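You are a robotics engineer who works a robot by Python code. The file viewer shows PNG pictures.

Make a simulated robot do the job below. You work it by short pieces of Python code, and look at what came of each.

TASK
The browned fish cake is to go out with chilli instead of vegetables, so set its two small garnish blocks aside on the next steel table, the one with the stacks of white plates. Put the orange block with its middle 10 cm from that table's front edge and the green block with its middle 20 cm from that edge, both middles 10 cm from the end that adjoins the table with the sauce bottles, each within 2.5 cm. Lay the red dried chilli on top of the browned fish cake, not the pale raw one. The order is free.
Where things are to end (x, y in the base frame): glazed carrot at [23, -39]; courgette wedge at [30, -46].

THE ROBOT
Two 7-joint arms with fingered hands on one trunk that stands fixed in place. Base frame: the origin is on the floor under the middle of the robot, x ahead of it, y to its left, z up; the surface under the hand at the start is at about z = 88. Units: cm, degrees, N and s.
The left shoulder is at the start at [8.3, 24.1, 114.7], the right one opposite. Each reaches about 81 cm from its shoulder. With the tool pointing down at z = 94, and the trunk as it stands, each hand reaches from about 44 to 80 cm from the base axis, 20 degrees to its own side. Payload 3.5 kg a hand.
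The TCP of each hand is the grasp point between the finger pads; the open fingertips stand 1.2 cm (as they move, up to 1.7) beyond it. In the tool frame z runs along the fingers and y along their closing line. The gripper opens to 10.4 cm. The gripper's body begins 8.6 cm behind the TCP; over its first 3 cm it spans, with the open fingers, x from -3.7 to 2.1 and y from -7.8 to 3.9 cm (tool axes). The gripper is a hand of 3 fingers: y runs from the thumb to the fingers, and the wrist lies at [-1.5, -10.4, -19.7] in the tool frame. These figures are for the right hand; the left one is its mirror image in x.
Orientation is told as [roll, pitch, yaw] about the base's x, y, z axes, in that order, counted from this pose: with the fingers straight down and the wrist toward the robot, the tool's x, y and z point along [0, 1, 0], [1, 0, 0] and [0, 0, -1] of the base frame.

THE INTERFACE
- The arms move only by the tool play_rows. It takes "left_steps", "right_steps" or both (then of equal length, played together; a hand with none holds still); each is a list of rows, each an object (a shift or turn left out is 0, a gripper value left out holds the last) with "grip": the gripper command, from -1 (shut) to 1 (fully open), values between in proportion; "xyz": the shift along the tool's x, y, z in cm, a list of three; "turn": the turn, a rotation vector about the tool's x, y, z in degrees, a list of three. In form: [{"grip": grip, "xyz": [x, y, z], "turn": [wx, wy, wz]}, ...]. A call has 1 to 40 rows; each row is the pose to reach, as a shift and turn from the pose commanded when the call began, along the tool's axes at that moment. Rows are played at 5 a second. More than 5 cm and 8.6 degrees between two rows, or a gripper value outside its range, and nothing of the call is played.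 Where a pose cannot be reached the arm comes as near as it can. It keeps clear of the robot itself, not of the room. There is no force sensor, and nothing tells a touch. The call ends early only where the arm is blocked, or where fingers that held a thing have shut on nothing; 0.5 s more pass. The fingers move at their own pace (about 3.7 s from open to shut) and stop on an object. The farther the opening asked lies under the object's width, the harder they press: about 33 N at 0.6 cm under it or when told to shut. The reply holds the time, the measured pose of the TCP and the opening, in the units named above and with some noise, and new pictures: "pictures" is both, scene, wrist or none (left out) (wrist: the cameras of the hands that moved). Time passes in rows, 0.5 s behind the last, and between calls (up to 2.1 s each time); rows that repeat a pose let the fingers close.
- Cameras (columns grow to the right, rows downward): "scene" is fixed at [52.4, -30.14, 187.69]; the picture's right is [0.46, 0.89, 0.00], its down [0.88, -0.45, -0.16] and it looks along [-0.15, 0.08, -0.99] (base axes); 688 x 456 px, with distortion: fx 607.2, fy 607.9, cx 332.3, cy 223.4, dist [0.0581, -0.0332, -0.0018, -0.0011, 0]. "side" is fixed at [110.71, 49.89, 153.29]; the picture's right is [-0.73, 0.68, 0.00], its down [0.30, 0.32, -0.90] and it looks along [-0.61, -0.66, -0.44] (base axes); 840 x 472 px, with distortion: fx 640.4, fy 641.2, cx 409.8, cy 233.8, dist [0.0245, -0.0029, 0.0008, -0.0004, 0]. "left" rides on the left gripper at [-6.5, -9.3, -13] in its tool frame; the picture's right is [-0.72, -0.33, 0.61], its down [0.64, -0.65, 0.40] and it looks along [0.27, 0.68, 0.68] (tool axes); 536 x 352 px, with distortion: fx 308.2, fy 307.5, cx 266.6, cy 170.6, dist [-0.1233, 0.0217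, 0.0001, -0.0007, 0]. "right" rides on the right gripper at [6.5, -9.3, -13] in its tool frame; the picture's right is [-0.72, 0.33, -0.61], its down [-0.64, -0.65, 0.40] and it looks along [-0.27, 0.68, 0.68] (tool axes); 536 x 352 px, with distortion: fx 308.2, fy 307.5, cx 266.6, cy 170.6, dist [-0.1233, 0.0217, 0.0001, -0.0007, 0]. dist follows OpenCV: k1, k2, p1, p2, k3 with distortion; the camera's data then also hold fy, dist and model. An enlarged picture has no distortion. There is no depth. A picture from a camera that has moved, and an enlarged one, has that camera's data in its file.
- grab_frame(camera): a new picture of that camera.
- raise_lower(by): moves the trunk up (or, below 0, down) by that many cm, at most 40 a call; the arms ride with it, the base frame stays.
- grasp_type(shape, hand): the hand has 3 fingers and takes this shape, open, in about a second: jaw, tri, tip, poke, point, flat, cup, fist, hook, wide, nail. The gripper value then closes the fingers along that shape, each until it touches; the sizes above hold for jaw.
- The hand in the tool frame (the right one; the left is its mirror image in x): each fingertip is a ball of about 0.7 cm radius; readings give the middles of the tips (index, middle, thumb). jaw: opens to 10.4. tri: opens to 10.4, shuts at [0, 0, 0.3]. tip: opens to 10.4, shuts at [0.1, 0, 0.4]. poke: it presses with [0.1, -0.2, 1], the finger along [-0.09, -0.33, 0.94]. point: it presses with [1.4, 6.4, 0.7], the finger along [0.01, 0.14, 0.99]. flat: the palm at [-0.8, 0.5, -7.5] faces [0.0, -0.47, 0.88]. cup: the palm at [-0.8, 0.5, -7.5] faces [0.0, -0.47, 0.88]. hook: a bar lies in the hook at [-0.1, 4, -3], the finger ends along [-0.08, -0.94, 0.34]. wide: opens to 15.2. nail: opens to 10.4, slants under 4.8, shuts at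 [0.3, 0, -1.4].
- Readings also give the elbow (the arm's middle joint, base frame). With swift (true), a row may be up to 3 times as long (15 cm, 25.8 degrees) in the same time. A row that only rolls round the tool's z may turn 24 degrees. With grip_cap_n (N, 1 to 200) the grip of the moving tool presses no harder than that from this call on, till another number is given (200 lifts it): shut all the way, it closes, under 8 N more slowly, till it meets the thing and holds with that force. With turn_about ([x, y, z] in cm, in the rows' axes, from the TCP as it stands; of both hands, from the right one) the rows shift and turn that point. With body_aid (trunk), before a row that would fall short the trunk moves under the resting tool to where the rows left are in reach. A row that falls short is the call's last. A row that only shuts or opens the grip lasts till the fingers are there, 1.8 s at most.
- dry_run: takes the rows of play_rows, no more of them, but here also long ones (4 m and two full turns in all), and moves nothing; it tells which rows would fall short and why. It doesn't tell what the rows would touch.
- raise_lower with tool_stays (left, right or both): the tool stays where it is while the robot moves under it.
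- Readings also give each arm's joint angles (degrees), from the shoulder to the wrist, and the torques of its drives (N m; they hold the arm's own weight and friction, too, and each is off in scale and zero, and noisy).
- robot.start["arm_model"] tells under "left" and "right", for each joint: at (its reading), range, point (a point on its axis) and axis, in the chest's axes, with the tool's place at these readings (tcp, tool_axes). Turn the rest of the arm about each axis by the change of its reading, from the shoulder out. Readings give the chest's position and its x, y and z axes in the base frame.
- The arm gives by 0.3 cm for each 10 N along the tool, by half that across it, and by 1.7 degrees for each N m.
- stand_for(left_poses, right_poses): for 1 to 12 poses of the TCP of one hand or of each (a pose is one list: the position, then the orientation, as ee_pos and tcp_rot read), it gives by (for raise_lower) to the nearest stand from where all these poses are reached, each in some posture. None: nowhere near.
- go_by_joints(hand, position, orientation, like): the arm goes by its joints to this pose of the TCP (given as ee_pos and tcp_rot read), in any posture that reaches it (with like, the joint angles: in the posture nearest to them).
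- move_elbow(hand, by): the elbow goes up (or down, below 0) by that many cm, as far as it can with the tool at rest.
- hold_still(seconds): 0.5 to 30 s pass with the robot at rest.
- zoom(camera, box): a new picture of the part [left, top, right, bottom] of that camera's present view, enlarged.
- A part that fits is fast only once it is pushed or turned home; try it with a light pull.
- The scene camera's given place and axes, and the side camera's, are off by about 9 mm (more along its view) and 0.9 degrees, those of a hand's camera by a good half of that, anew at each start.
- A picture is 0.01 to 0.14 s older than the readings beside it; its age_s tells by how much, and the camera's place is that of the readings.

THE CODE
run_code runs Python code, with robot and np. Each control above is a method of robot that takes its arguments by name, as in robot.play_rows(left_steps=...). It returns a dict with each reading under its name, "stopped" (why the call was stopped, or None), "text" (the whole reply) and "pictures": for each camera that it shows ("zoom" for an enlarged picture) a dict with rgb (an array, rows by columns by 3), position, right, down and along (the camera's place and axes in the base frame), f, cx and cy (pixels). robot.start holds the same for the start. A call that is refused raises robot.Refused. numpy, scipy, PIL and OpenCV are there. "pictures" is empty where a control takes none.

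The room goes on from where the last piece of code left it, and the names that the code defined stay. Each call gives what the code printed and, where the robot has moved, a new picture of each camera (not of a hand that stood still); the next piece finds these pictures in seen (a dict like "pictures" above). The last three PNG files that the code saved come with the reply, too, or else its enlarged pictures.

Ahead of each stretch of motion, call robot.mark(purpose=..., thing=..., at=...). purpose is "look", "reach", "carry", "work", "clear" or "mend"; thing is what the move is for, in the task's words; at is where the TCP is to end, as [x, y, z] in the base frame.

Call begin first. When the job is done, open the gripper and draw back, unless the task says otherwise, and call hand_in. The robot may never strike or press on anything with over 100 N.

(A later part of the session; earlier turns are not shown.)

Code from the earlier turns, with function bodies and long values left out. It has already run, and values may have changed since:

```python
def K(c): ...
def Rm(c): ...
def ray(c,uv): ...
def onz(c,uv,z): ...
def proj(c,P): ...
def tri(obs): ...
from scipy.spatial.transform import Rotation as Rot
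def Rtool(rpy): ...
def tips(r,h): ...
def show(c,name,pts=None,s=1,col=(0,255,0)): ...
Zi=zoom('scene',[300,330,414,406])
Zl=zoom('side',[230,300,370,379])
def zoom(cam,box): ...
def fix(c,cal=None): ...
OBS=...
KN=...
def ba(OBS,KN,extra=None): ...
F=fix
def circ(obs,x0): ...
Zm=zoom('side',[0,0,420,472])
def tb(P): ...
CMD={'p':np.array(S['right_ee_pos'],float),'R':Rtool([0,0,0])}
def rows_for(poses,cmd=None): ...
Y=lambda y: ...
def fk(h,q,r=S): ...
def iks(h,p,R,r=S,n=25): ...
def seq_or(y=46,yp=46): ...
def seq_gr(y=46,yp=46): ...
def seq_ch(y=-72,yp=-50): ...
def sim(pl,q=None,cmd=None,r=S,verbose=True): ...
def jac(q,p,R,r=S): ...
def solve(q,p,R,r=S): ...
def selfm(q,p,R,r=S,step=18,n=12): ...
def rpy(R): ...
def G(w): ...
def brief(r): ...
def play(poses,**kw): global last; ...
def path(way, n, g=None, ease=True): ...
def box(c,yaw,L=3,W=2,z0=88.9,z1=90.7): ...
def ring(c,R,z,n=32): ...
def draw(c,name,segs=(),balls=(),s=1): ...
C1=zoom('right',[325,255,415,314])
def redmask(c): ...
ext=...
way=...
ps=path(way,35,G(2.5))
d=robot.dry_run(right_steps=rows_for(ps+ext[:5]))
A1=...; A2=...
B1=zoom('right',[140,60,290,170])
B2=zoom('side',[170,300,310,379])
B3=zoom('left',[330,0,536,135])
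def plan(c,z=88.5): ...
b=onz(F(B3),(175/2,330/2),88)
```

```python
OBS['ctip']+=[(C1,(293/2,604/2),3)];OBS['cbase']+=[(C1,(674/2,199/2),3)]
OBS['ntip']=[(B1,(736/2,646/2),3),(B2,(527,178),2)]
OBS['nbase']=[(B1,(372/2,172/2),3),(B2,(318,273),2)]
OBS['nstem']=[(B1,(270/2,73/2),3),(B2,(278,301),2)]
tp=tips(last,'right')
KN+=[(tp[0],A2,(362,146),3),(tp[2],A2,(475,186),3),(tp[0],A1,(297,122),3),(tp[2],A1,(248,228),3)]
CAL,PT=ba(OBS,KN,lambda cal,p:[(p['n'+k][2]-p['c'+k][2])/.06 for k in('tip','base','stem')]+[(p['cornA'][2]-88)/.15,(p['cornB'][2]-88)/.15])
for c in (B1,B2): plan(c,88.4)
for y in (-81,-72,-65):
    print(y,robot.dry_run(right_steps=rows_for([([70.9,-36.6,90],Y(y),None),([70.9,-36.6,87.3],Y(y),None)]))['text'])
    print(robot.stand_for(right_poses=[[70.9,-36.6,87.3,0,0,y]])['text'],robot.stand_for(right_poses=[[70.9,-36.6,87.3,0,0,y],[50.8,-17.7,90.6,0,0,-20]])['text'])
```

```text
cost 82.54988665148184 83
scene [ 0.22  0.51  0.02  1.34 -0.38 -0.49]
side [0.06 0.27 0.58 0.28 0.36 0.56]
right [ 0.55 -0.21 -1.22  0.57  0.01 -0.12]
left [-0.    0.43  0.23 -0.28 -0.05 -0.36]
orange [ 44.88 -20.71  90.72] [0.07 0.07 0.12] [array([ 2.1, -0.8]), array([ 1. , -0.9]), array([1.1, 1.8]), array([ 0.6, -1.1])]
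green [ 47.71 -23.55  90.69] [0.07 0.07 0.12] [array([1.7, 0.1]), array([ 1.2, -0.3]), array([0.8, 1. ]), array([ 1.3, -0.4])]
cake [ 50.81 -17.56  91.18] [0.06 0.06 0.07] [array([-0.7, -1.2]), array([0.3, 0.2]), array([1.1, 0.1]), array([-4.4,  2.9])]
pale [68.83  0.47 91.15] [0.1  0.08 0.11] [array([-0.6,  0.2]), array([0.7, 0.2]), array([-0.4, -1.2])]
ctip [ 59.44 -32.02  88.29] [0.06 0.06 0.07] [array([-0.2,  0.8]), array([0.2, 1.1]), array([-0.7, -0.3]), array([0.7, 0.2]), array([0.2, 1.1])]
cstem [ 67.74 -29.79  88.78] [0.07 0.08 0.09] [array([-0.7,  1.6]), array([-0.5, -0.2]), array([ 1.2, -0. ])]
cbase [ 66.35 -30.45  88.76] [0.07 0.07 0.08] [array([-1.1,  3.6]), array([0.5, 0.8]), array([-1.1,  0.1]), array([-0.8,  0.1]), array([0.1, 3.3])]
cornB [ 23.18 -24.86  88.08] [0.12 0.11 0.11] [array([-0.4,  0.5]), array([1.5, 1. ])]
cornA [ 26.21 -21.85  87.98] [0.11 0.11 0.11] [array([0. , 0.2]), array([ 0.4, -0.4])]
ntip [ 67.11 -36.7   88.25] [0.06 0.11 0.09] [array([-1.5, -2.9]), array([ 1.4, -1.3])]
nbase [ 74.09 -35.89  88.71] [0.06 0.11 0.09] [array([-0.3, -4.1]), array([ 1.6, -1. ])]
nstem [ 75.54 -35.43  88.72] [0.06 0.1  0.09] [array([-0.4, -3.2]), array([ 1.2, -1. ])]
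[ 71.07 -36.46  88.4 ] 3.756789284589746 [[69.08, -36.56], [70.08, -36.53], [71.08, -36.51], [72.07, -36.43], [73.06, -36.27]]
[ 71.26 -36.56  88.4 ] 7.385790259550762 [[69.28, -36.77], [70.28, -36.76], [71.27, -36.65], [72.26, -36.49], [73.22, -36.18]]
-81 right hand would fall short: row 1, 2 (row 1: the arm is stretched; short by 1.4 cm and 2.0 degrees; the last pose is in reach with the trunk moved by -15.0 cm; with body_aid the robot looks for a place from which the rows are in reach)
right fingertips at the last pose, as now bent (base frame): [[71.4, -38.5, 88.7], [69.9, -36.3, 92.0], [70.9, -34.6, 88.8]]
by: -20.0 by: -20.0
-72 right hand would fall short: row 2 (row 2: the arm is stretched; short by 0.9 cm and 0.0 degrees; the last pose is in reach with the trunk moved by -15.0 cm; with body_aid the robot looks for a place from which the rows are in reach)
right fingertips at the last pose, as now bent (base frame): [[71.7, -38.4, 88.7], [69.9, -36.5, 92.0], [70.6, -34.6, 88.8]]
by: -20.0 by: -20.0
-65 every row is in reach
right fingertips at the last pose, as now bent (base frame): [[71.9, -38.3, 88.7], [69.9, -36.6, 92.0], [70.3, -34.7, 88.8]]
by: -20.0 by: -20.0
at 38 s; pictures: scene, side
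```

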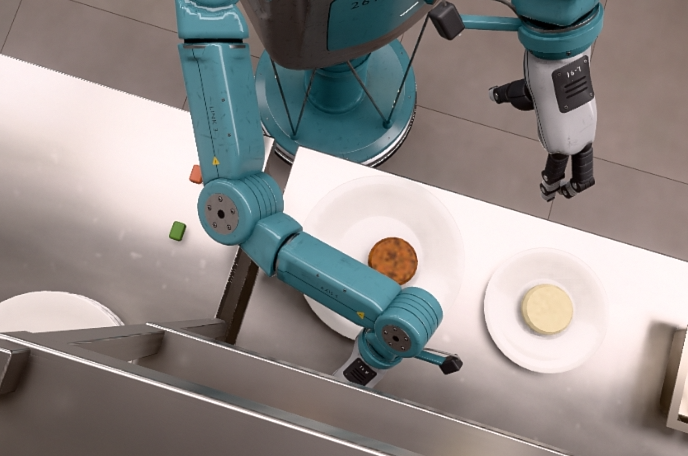

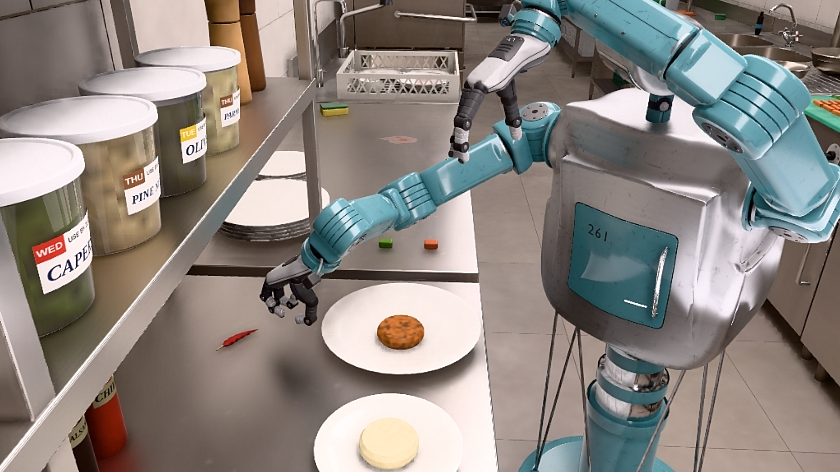

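```python
Rt=Rtool(last['right_tcp_rot']);pt=np.array(last['right_ee_pos'])
for n,a,b in [('thumb knuckle',(414,582),(1061,399)),('index dip',(610,146),(598,258)),('mid dip',(660,307),(829,197)),('mid pip',(718,177),(668,143)),('index nail',(556,282),(752,345))]:
    p,e=tri([(F(A1),np.array(a)/2),(F(A2),np.array(b)/2)]);print(n,Rt.T@(p-pt),e)
def lean(y,a): return Y(y)@Rot.from_rotvec([0,np.radians(a),0]).as_matrix()
mid=np.array([.25,0,-1.47])
CH=np.array([71.25,-36.6])
for y,a in [(-80,8),(-80,10),(-80,12),(-78,10),(-76,8),(-80,15)]:
    R=lean(y,a);p=np.r_[CH,88.75]-R@mid
    q=solve(last['right_joint angles'],p,R,last)
    print(y,a,rpy(R),p,q.round(0),fk('right',q,last)[2][[3,5]].round(0).tolist(),robot.dry_run(right_steps=rows_for([(p+[0,0,2.5],R,None),(p,R,None),(p+[0,0,4],R,None)]))['text'].split('\n')[0])
```

```text
thumb knuckle [ 0.85 -4.34 -2.14] [0.09, 0.09]
index dip [ 0.87  3.29 -1.94] [0.02, 0.02]
mid dip [-0.04 -0.01 -3.45] [0.07, 0.07]
mid pip [-0.33  2.93 -3.24] [0.04, 0.04]
index nail [ 0.25  1.36 -0.84] [0.09, 0.09]
-80 8 [  8.  -0. -80.] [ 71.21 -36.61  87.26] [ 82.  14. -48.  31.  12. -85.  93.] [[37.0, -29.0, 107.0], [65.0, -27.0, 107.0]] every row is in reach
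-80 10 [ 10.   0. -80.] [ 71.26 -36.6   87.26] [ 80.  16. -47.  37.  12. -86.  95.] [[37.0, -31.0, 106.0], [65.0, -27.0, 106.0]] every row is in reach
-80 12 [ 12.   0. -80.] [ 71.31 -36.59  87.26] [ 78.  18. -47.  41.  12. -87.  96.] [[36.0, -31.0, 105.0], [64.0, -27.0, 106.0]] every row is in reach
-78 10 [ 10.   0. -78.] [ 71.26 -36.6   87.26] [ 79.  18. -47.  39.  13. -86.  93.] [[37.0, -31.0, 106.0], [64.0, -27.0, 106.0]] every row is in reach
-76 8 [  8.   0. -76.] [ 71.21 -36.61  87.26] [ 80.  17. -48.  37.  13. -85.  90.] [[37.0, -31.0, 106.0], [65.0, -28.0, 107.0]] every row is in reach
-80 15 [ 15.   0. -80.] [ 71.39 -36.58  87.27] [ 76.  20. -46.  47.  11. -87.  99.] [[36.0, -33.0, 104.0], [63.0, -27.0, 106.0]] every row is in reach
at 38 s; pictures: scene, side
```

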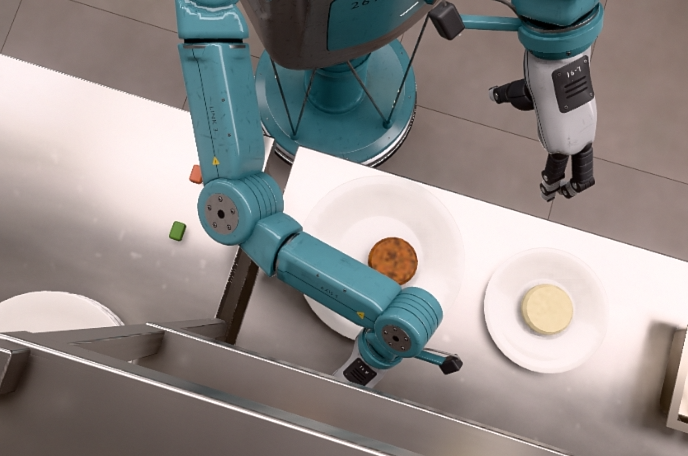

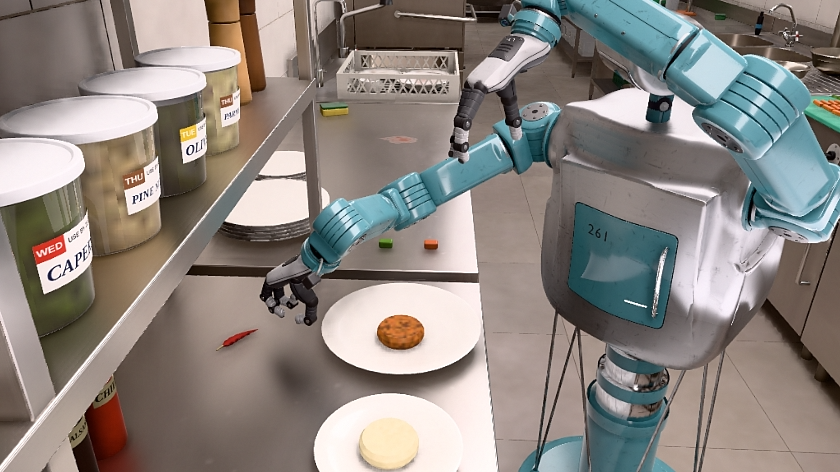

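```python
oc=[8,0,-79];Rc=Rtool(oc)
pc=np.r_[CH,88.72]-Rc@mid
robot.mark(purpose='reach',thing='red dried chilli',at=pc.round(2).tolist())
ps=path([(pc+[-1.2,.8,2.8],[7,0,-78]),(pc+[0,0,1.5],oc)],9)
r=play(ps);brief(r)
A3=zoom('right',[170,130,350,300]);A4=zoom('side',[185,295,295,365])
draw(A3,'a.png',(),tips(last,'right'),2);draw(A4,'b.png',(),tips(last,'right'),2)
```

```text
stopped None
time 39.9
right_ee_pos [71.19, -36.61, 88.72]
right_tcp_rot [7.7, 0.1, -79.2]
right_width 2.49
right_fingertips [[0.17, 1.93, -1.44], [-0.92, -0.46, -4.76], [0.3, -1.95, -1.5]]
right_joint angles [83.0, 14.7, -47.0, 32.6, 11.9, -86.9, 91.0]
right_joint torques [17.01, 1.02, 1.75, 3.29, -0.65, 0.13, 0.08]
right_elbow [37.39, -29.77, 107.88]
chest position [6.47, -0.01, 114.95]
tips [[71.53, -38.51, 90.17], [69.58, -36.46, 93.31], [70.92, -34.68, 90.25]]
["right joints allow a turn about the tool's z of: [0.0, -120.0]"]
at 40 s; pictures: scene, right, side, a.png, b.png
```

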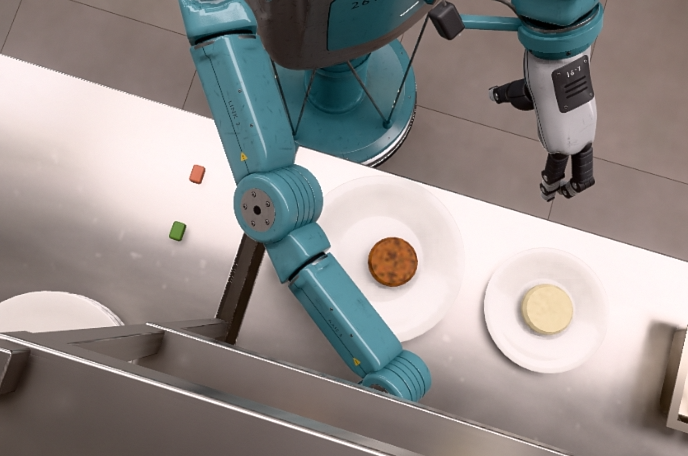

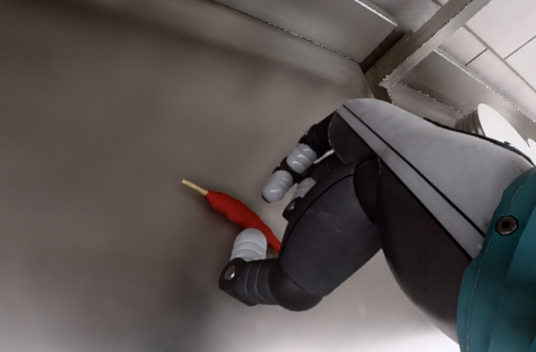

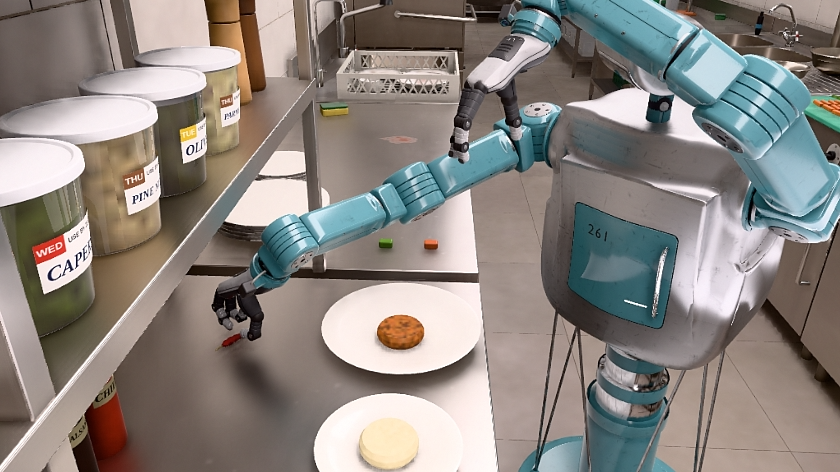

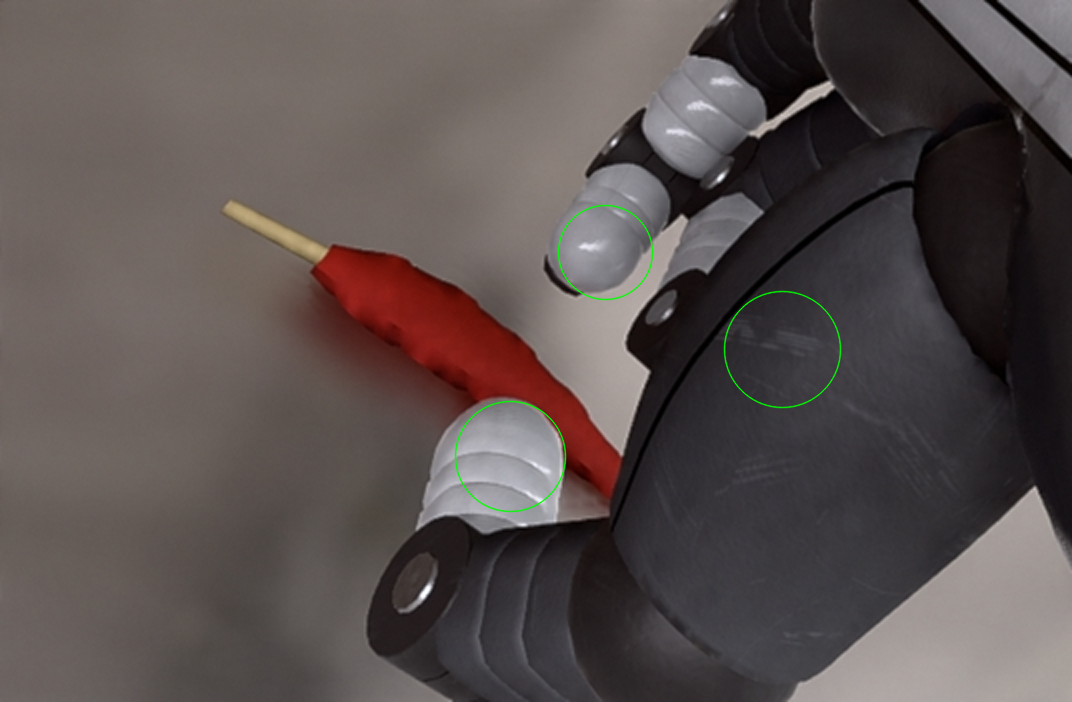

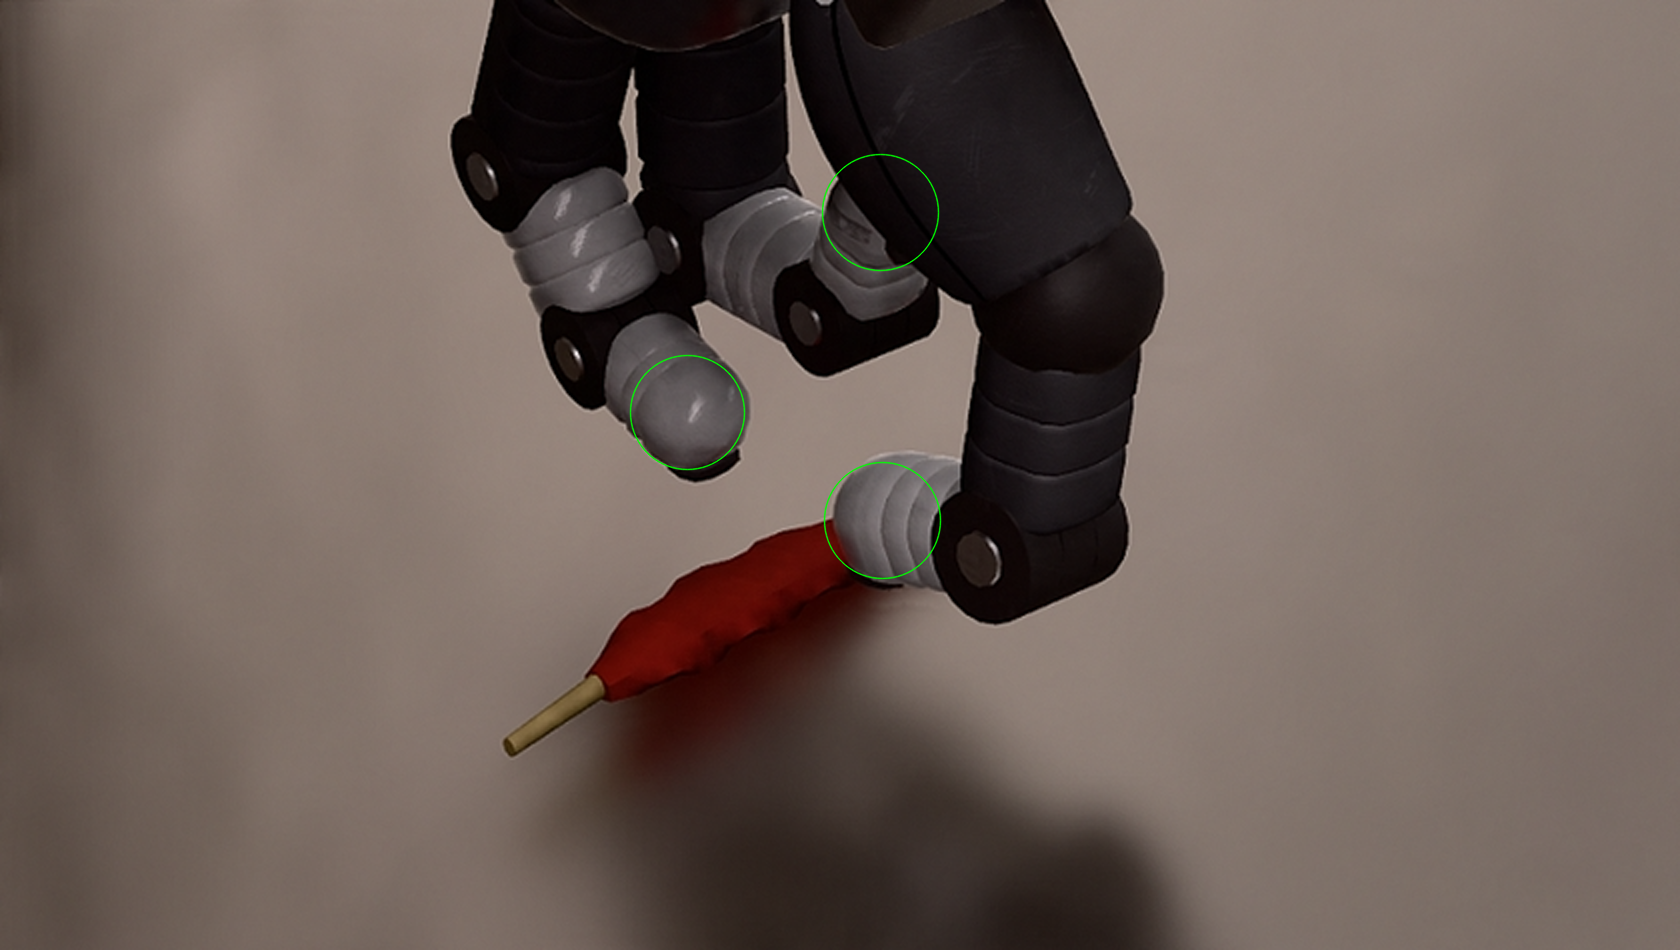

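```python
print(tri([(F(A3),(322/2,258/2)),(F(A4),(599/2,686/2))]),tri([(F(A3),(227/2,207/2)),(F(A4),(510/2,747/2))]))
print(tri([(F(A3),(594/2,243/2)),(F(A4),(692/2,411/2))]),tri([(F(A3),(497/2,457/2)),(F(A4),(892/2,520/2))]))
tl=tips(last,'right')[[0,2]]-[0,0,1.5]
sg=[(tl[0]-[0,0,.3],tl[1]-[0,0,.3]),(tl.mean(0)-[0,0,.3]-Rc[:,0]*.3,tl.mean(0)-[0,0,.3]+Rc[:,0]*.3)]
draw(A3,'a.png',sg,tl,2);draw(A4,'b.png',sg,tl,1)
```

```text
(array([ 74.44, -35.74,  88.91]), [0.08, 0.08]) (array([ 75.86, -35.24,  88.97]), [0.08, 0.08])
(array([ 71.74, -38.05,  90.55]), [0.08, 0.08]) (array([ 71.03, -34.35,  90.46]), [0.08, 0.08])
at 40 s; pictures: a.png, b.png
```

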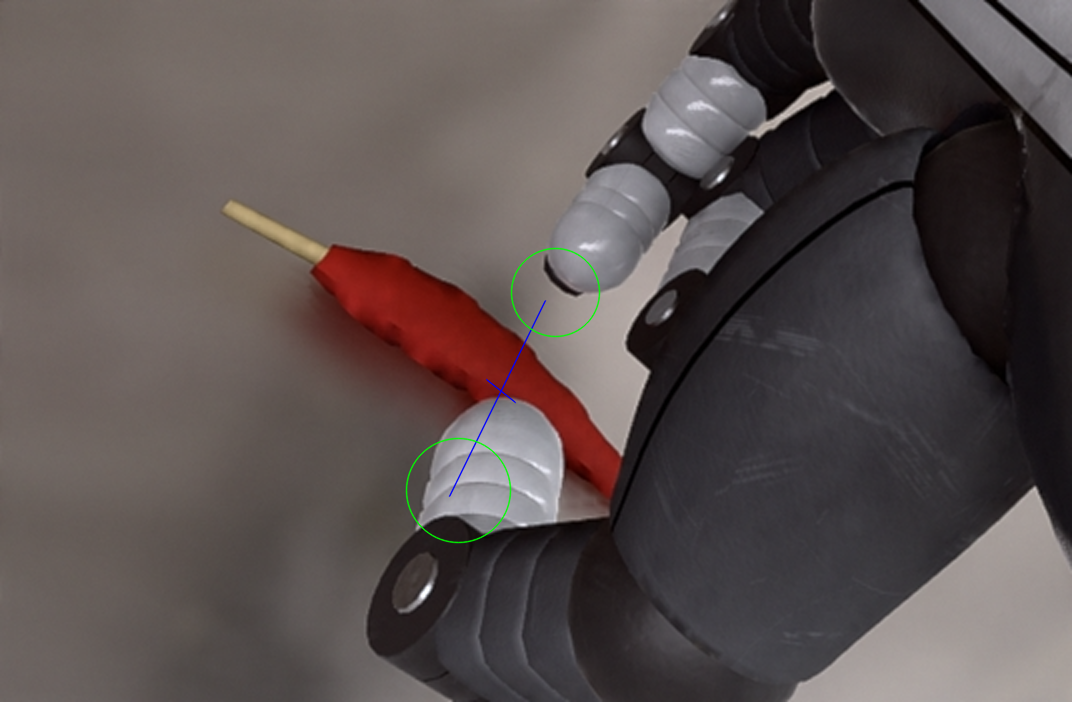

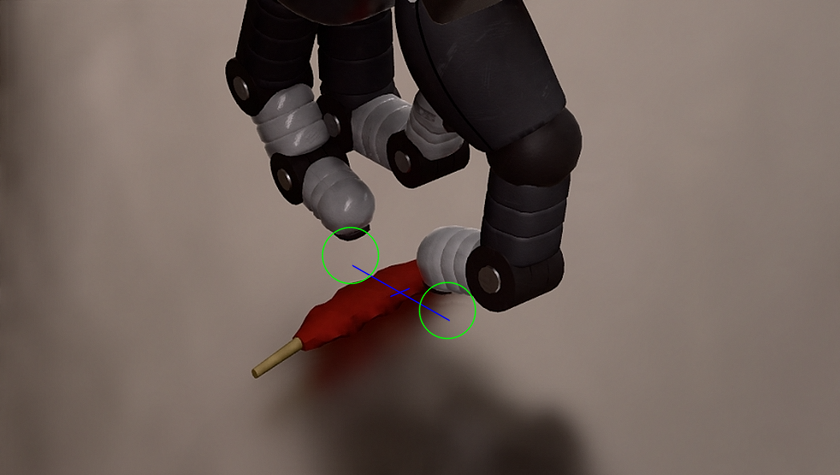

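```python
pc2=pc+[.15,-.2,-.05]
r=play(path([(pc2,oc)],3)+[(pc2,Rc,-1)],grip_cap_n=5);brief(r)
A5=zoom('right',[170,130,350,300]);A6=zoom('side',[185,295,295,365])
draw(A5,'a.png',(),(),2);draw(A6,'b.png',(),(),2)
```

```text
stopped None
time 42.3
right_ee_pos [71.33, -36.81, 87.25]
right_tcp_rot [7.8, -0.2, -79.2]
right_width 0.9
right_fingertips [[0.32, 1.1, -1.35], [-0.97, -0.39, -5.15], [0.28, -1.37, -1.47]]
right_joint angles [82.6, 13.7, -47.0, 29.4, 11.4, -83.8, 91.3]
right_joint torques [16.01, 0.69, 1.77, 2.48, -0.32, 0.05, -0.01]
right_elbow [37.18, -29.13, 107.65]
chest position [6.43, -0.02, 114.95]
tips [[71.67, -37.86, 88.63], [69.62, -36.72, 92.22], [71.15, -35.44, 88.74]]
["right joints allow a turn about the tool's z of: [0.0, -110.0]"]
at 42 s; pictures: scene, right, side, a.png, b.png
```

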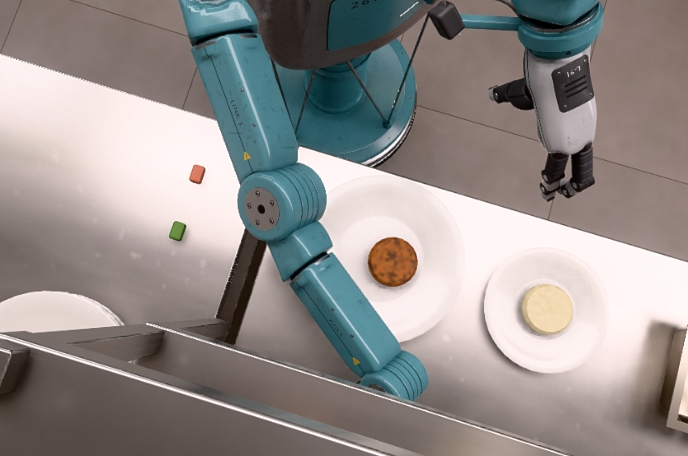

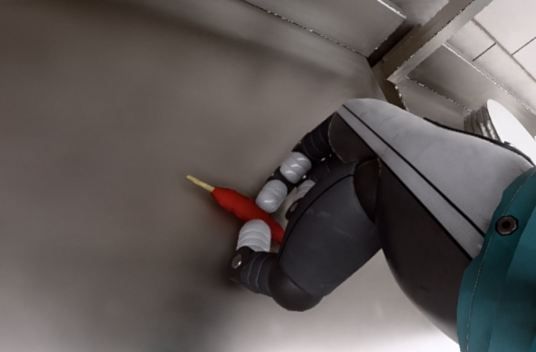

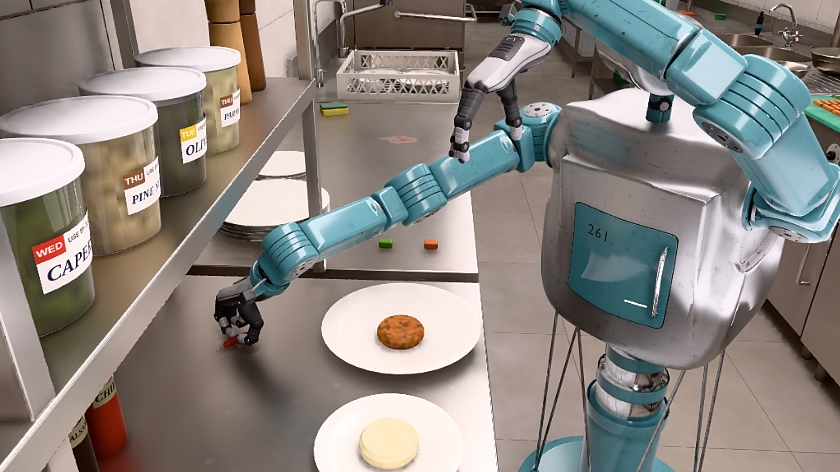

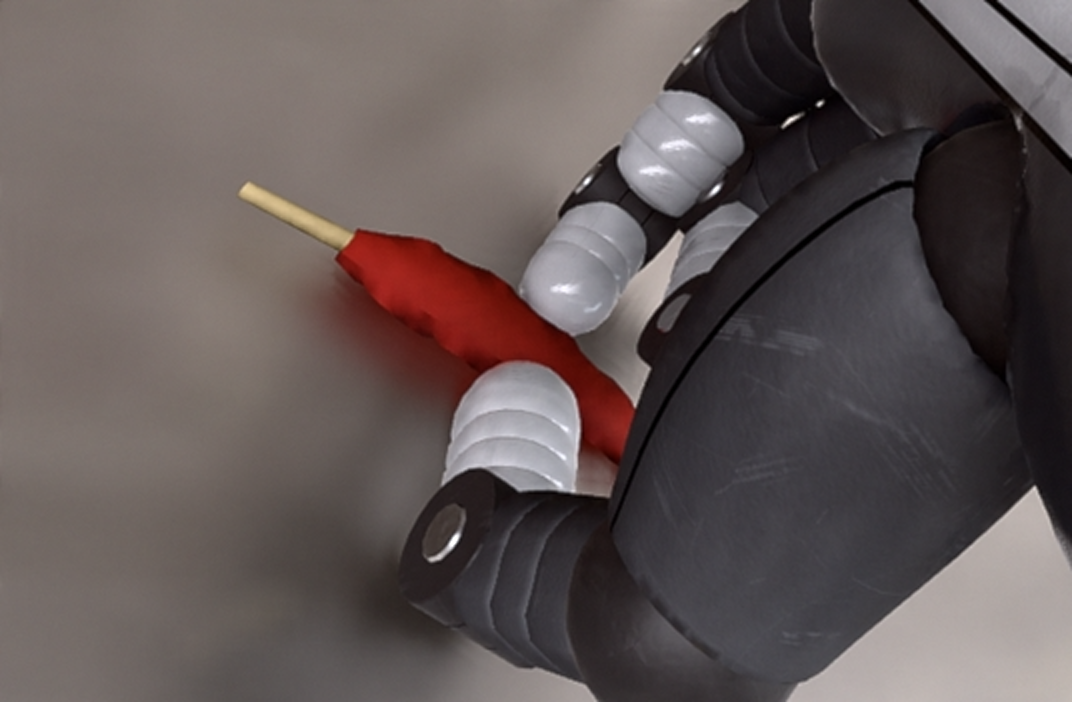

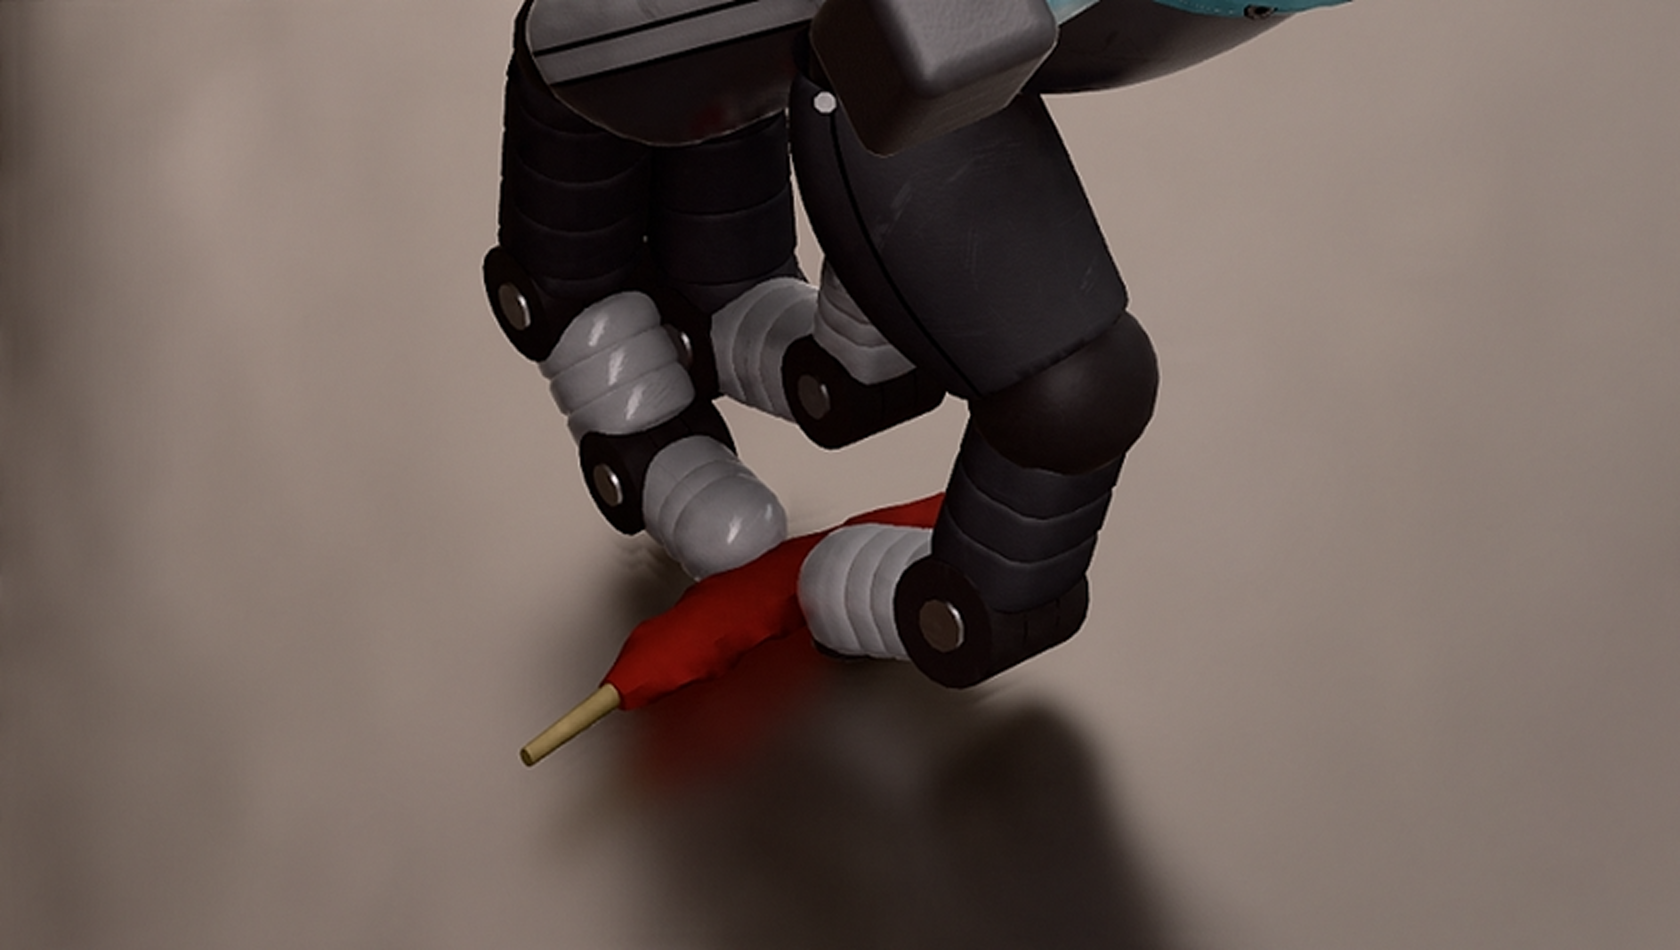

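```python
op=[8,0,-35];Rp=Rtool(op);midc=np.array([.3,-.13,-1.41])
CK=np.array([50.82,-17.65])
pp=np.r_[CK,91.17+.73]-Rp@midc
lift=[(CMD['p']+[0,0,.8*i],Rc,None) for i in (1,2,3)]
sv=dict(CMD);CMD['p']=lift[-1][0]
ps=lift+path([([69.8,-35.3,92],[8,0,-76]),([61,-27,93.6],[8,0,-56]),(pp+[1.2,-1.2,2.7],[8,0,-37]),(pp+[0,0,1.2],op)],18)
CMD.update(sv)
d=robot.dry_run(right_steps=rows_for(ps+[(pp,Rp,None),(pp+[0,0,4],Rp,None)]));print(d['text'])
if 'short' not in d['text']:
    robot.mark(purpose='carry',thing='red dried chilli',at=pp.round(2).tolist())
    r=play(ps);brief(r)
    A7=zoom('right',[150,130,350,320]);A8=zoom('side',[345,280,455,360]);A9=zoom('scene',[335,220,450,300])
    sg=ring(CK,3.5,91.17)
    draw(A7,'a.png',sg,(),2);draw(A8,'b.png',sg,(),2);draw(A9,'c.png',sg,(),1)
```

```text
every row is in reach
right fingertips at the last pose, as now bent (base frame): [[51.8, -18.3, 95.8], [49.6, -18.9, 99.5], [49.8, -16.9, 96.0]]
stopped None
time 46.9
right_ee_pos [50.94, -17.74, 91.79]
right_tcp_rot [7.9, 0.0, -35.3]
right_width 0.72
right_fingertips [[0.42, 0.95, -1.27], [-0.88, -0.29, -5.72], [0.28, -1.32, -1.51]]
right_joint angles [65.6, 35.7, -57.7, 122.4, 29.8, -113.4, 96.2]
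right_joint torques [10.92, 1.88, 5.44, 1.58, -0.43, 0.02, 0.0]
right_elbow [30.4, -39.65, 101.1]
chest position [6.38, -0.04, 115.11]
tips [[51.85, -18.09, 93.11], [49.75, -18.93, 97.33], [49.9, -16.92, 93.32]]
["right joints allow a turn about the tool's z of: [70.0, -260.0]"]
at 47 s; pictures: scene, right, side, a.png, b.png, c.png
```

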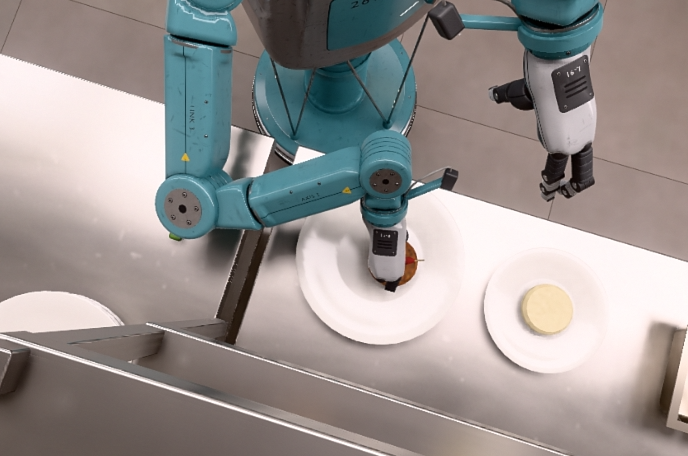

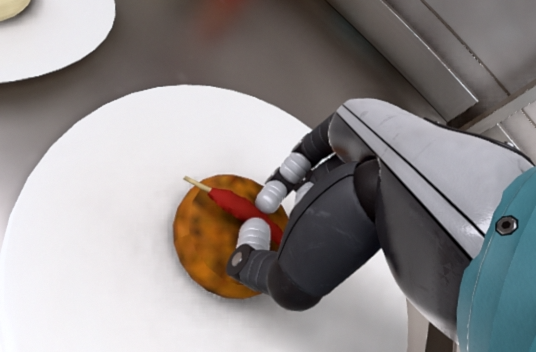

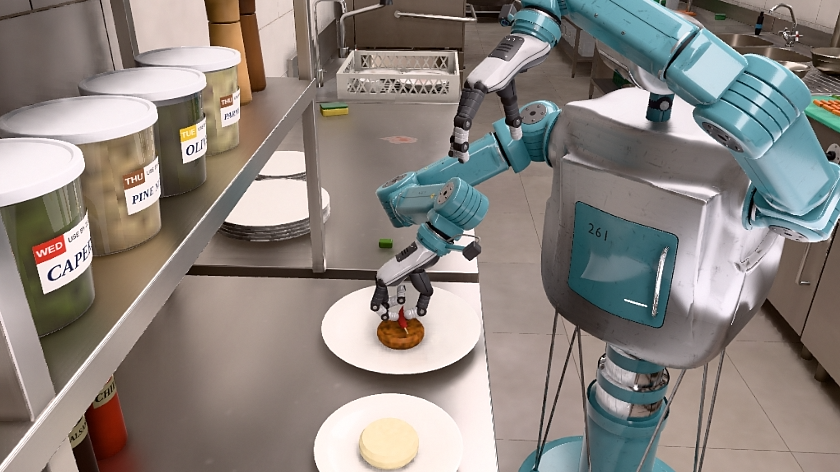

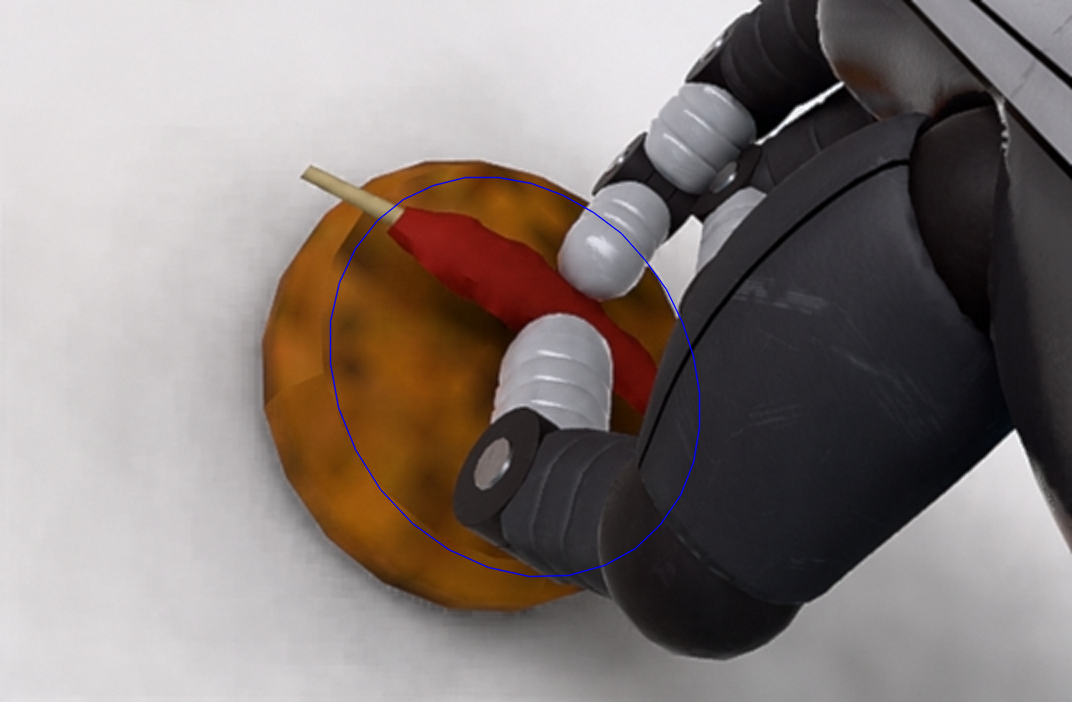

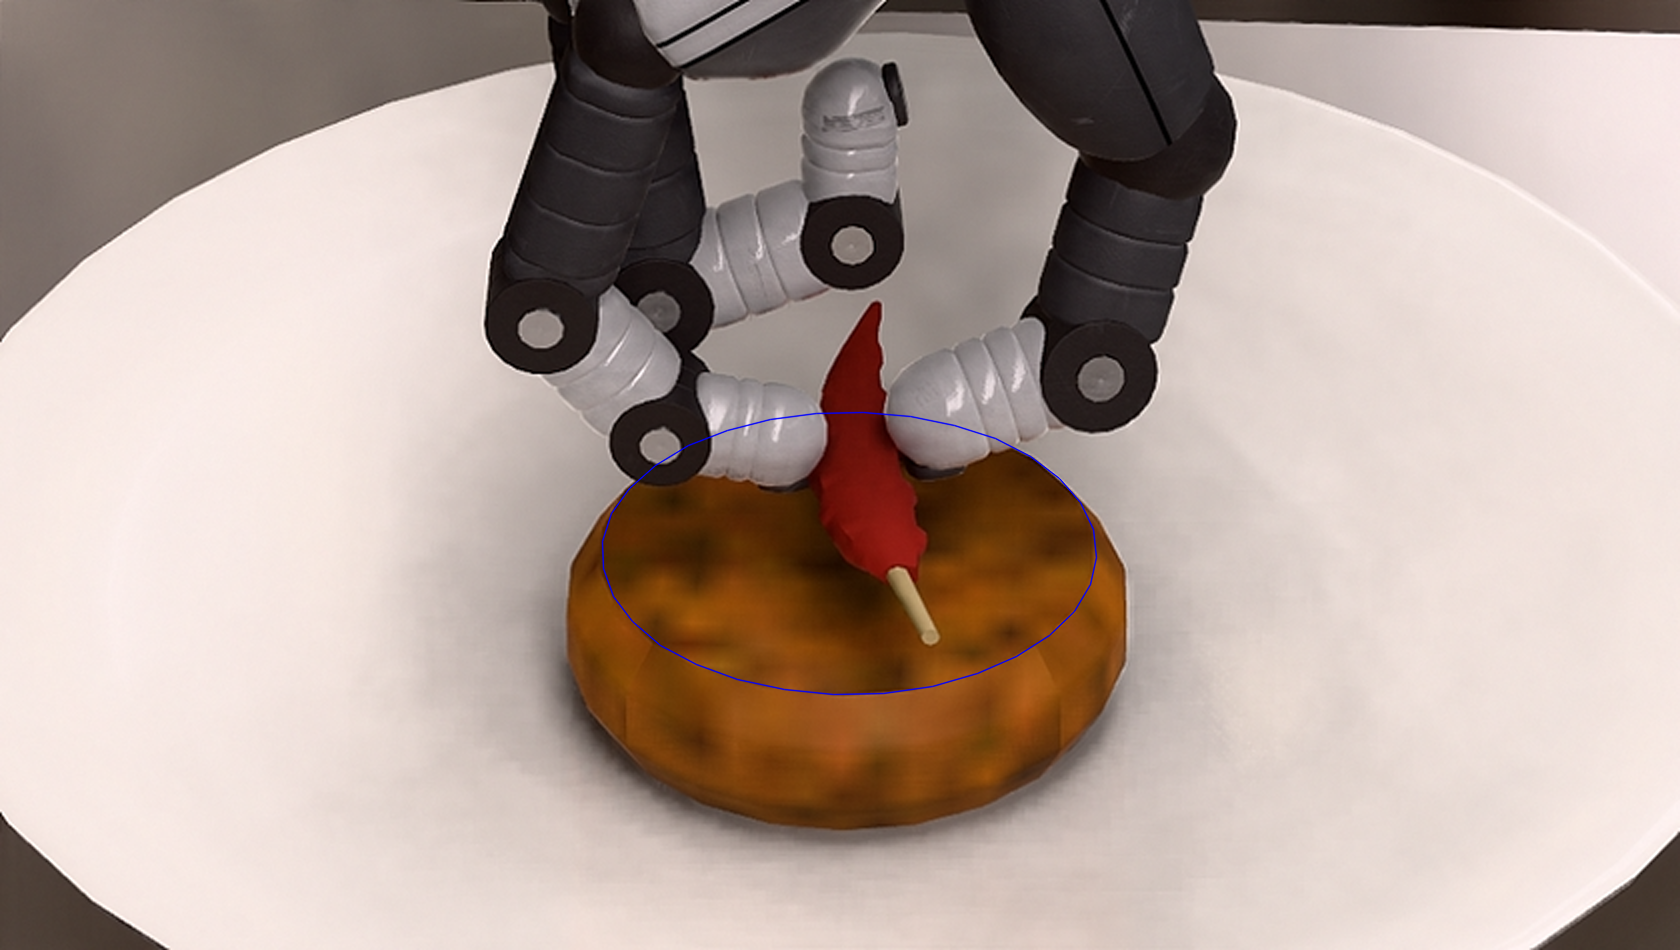

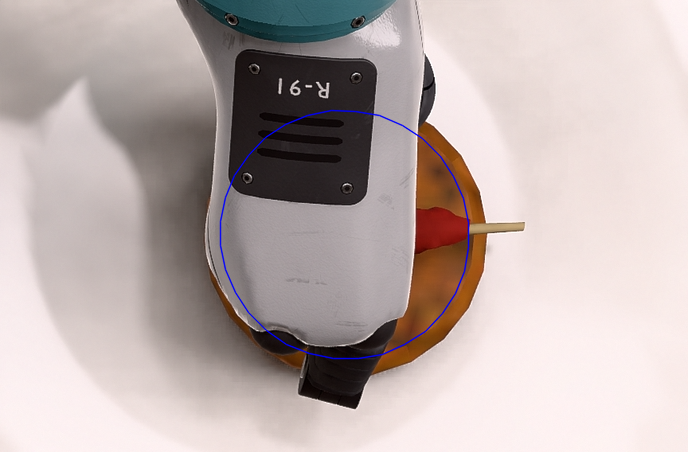

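```python
pp2=pp+[0,-.05,0]
r=play(path([(pp2,op)],3));brief(r)
robot.mark(purpose='clear',thing='red dried chilli',at=pp2.round(2).tolist())
r=play([(pp2,Rp,G(2.8))]);brief(r)
A7=zoom('right',[150,130,350,320]);A8=zoom('side',[345,280,455,360])
draw(A7,'a.png',(),(),2);draw(A8,'b.png',(),(),1)
```

```text
stopped None
time 47.8
right_ee_pos [50.93, -17.86, 90.58]
right_tcp_rot [7.9, 0.0, -35.3]
right_width 0.73
right_fingertips [[0.27, 1.01, -1.37], [-0.88, -0.29, -5.72], [0.28, -1.32, -1.51]]
right_joint angles [64.2, 36.0, -58.4, 122.0, 28.4, -112.0, 96.4]
right_joint torques [10.3, 1.67, 4.65, 1.38, -0.39, 0.16, 0.09]
right_elbow [29.68, -39.83, 100.81]
chest position [6.37, -0.04, 115.12]
tips [[51.8, -18.38, 91.97], [49.74, -19.05, 96.12], [49.89, -17.04, 92.11]]
["right joints allow a turn about the tool's z of: [70.0, -260.0]"]
stopped None
time 49.0
right_ee_pos [50.93, -17.85, 90.54]
right_tcp_rot [7.9, 0.0, -35.3]
right_width 2.71
right_fingertips [[0.19, 2.07, -1.38], [-0.9, -0.33, -4.95], [0.15, -2.27, -1.49]]
right_joint angles [64.2, 36.0, -58.4, 121.9, 28.4, -111.9, 96.4]
right_joint torques [11.28, 0.99, 5.13, 1.25, -0.53, 0.07, 0.03]
right_elbow [29.68, -39.83, 100.81]
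chest position [6.37, -0.04, 115.11]
tips [[52.62, -19.05, 91.93], [49.75, -18.94, 95.32], [49.04, -16.58, 92.04]]
["right joints allow a turn about the tool's z of: [70.0, -260.0]"]
at 49 s; pictures: scene, right, side, a.png, b.png
```

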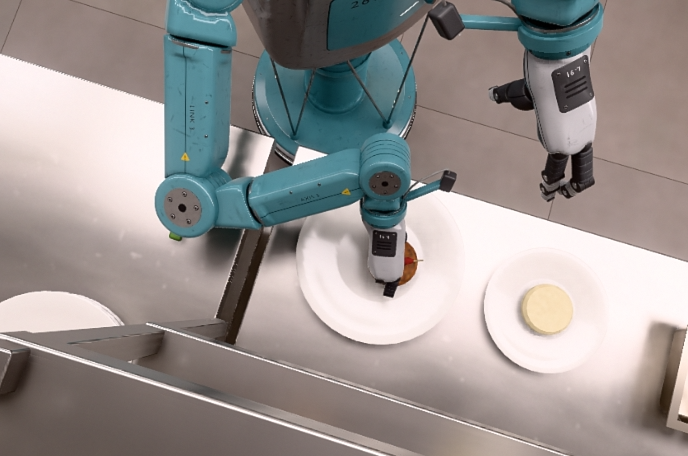

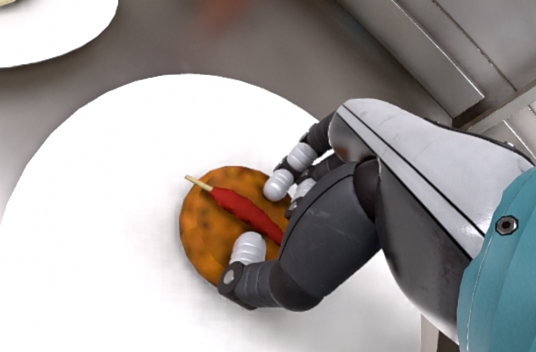

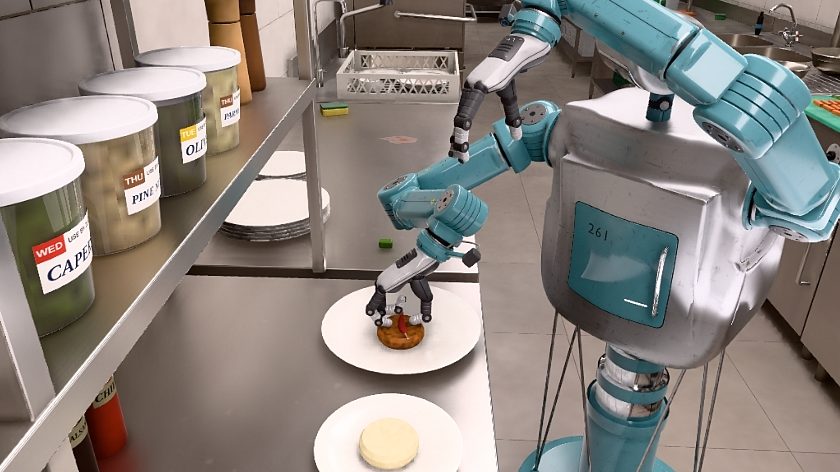

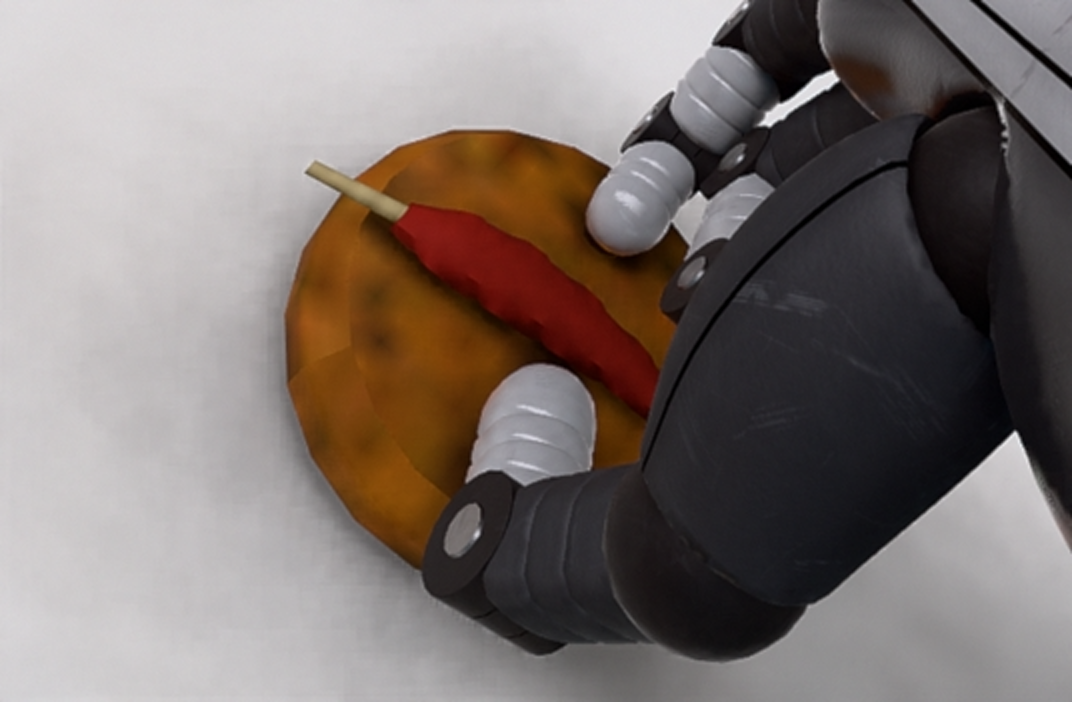

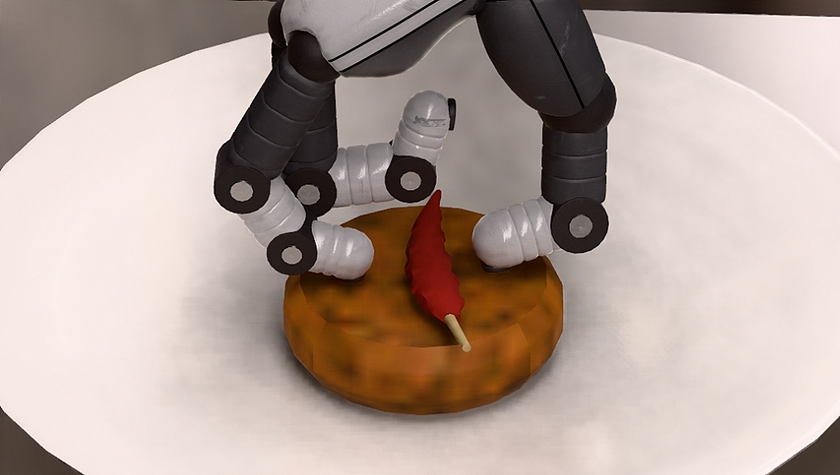

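```python
ps=path([(pp2+[0,-.1,3],[8,0,-33]),([49,-21.5,99],[5,0,-10]),([45.5,-27.5,104],[0,0,18])],16)
ps=[(p,R,(1 if p[2]>94 else None)) for p,R,g in ps]
d=robot.dry_run(right_steps=rows_for(ps));print(d['text'])
if 'short' not in d['text']:
    robot.mark(purpose='clear',thing='red dried chilli',at=[45.5,-27.5,104])
    r=play(ps);brief(r)
    E1=zoom('side',[310,215,500,380]);E2=zoom('scene',[130,110,440,320]);E3=zoom('right',[0,60,300,260])
    draw(E1,'a.png',(),(),2);draw(E2,'b.png',(),(),2);draw(E3,'c.png',(),(),1)
```

```text
every row is in reach
right fingertips at the last pose, as now bent (base frame): [[47.4, -26.7, 105.4], [45.5, -28.4, 108.9], [43.3, -28.0, 105.5]]
stopped None
time 52.7
right_ee_pos [45.47, -27.47, 103.82]
right_tcp_rot [-0.2, -0.3, 18.2]
right_width 9.89
right_fingertips [[-0.02, 5.82, 0.28], [-0.88, -0.21, -4.77], [-0.04, -6.04, 0.1]]
right_joint angles [78.5, 71.3, -45.2, 129.2, 77.6, -83.2, 35.8]
right_joint torques [7.62, 3.21, 5.68, -1.02, -0.22, 0.48, 0.03]
right_elbow [19.54, -51.74, 112.41]
chest position [6.39, -0.04, 115.1]
tips [[51.01, -25.67, 103.57], [45.52, -28.36, 108.59], [39.75, -29.39, 103.69]]
["right joints allow a turn about the tool's z of: [150.0, -200.0]"]
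at 53 s; pictures: scene, right, side, a.png, b.png, c.png
```

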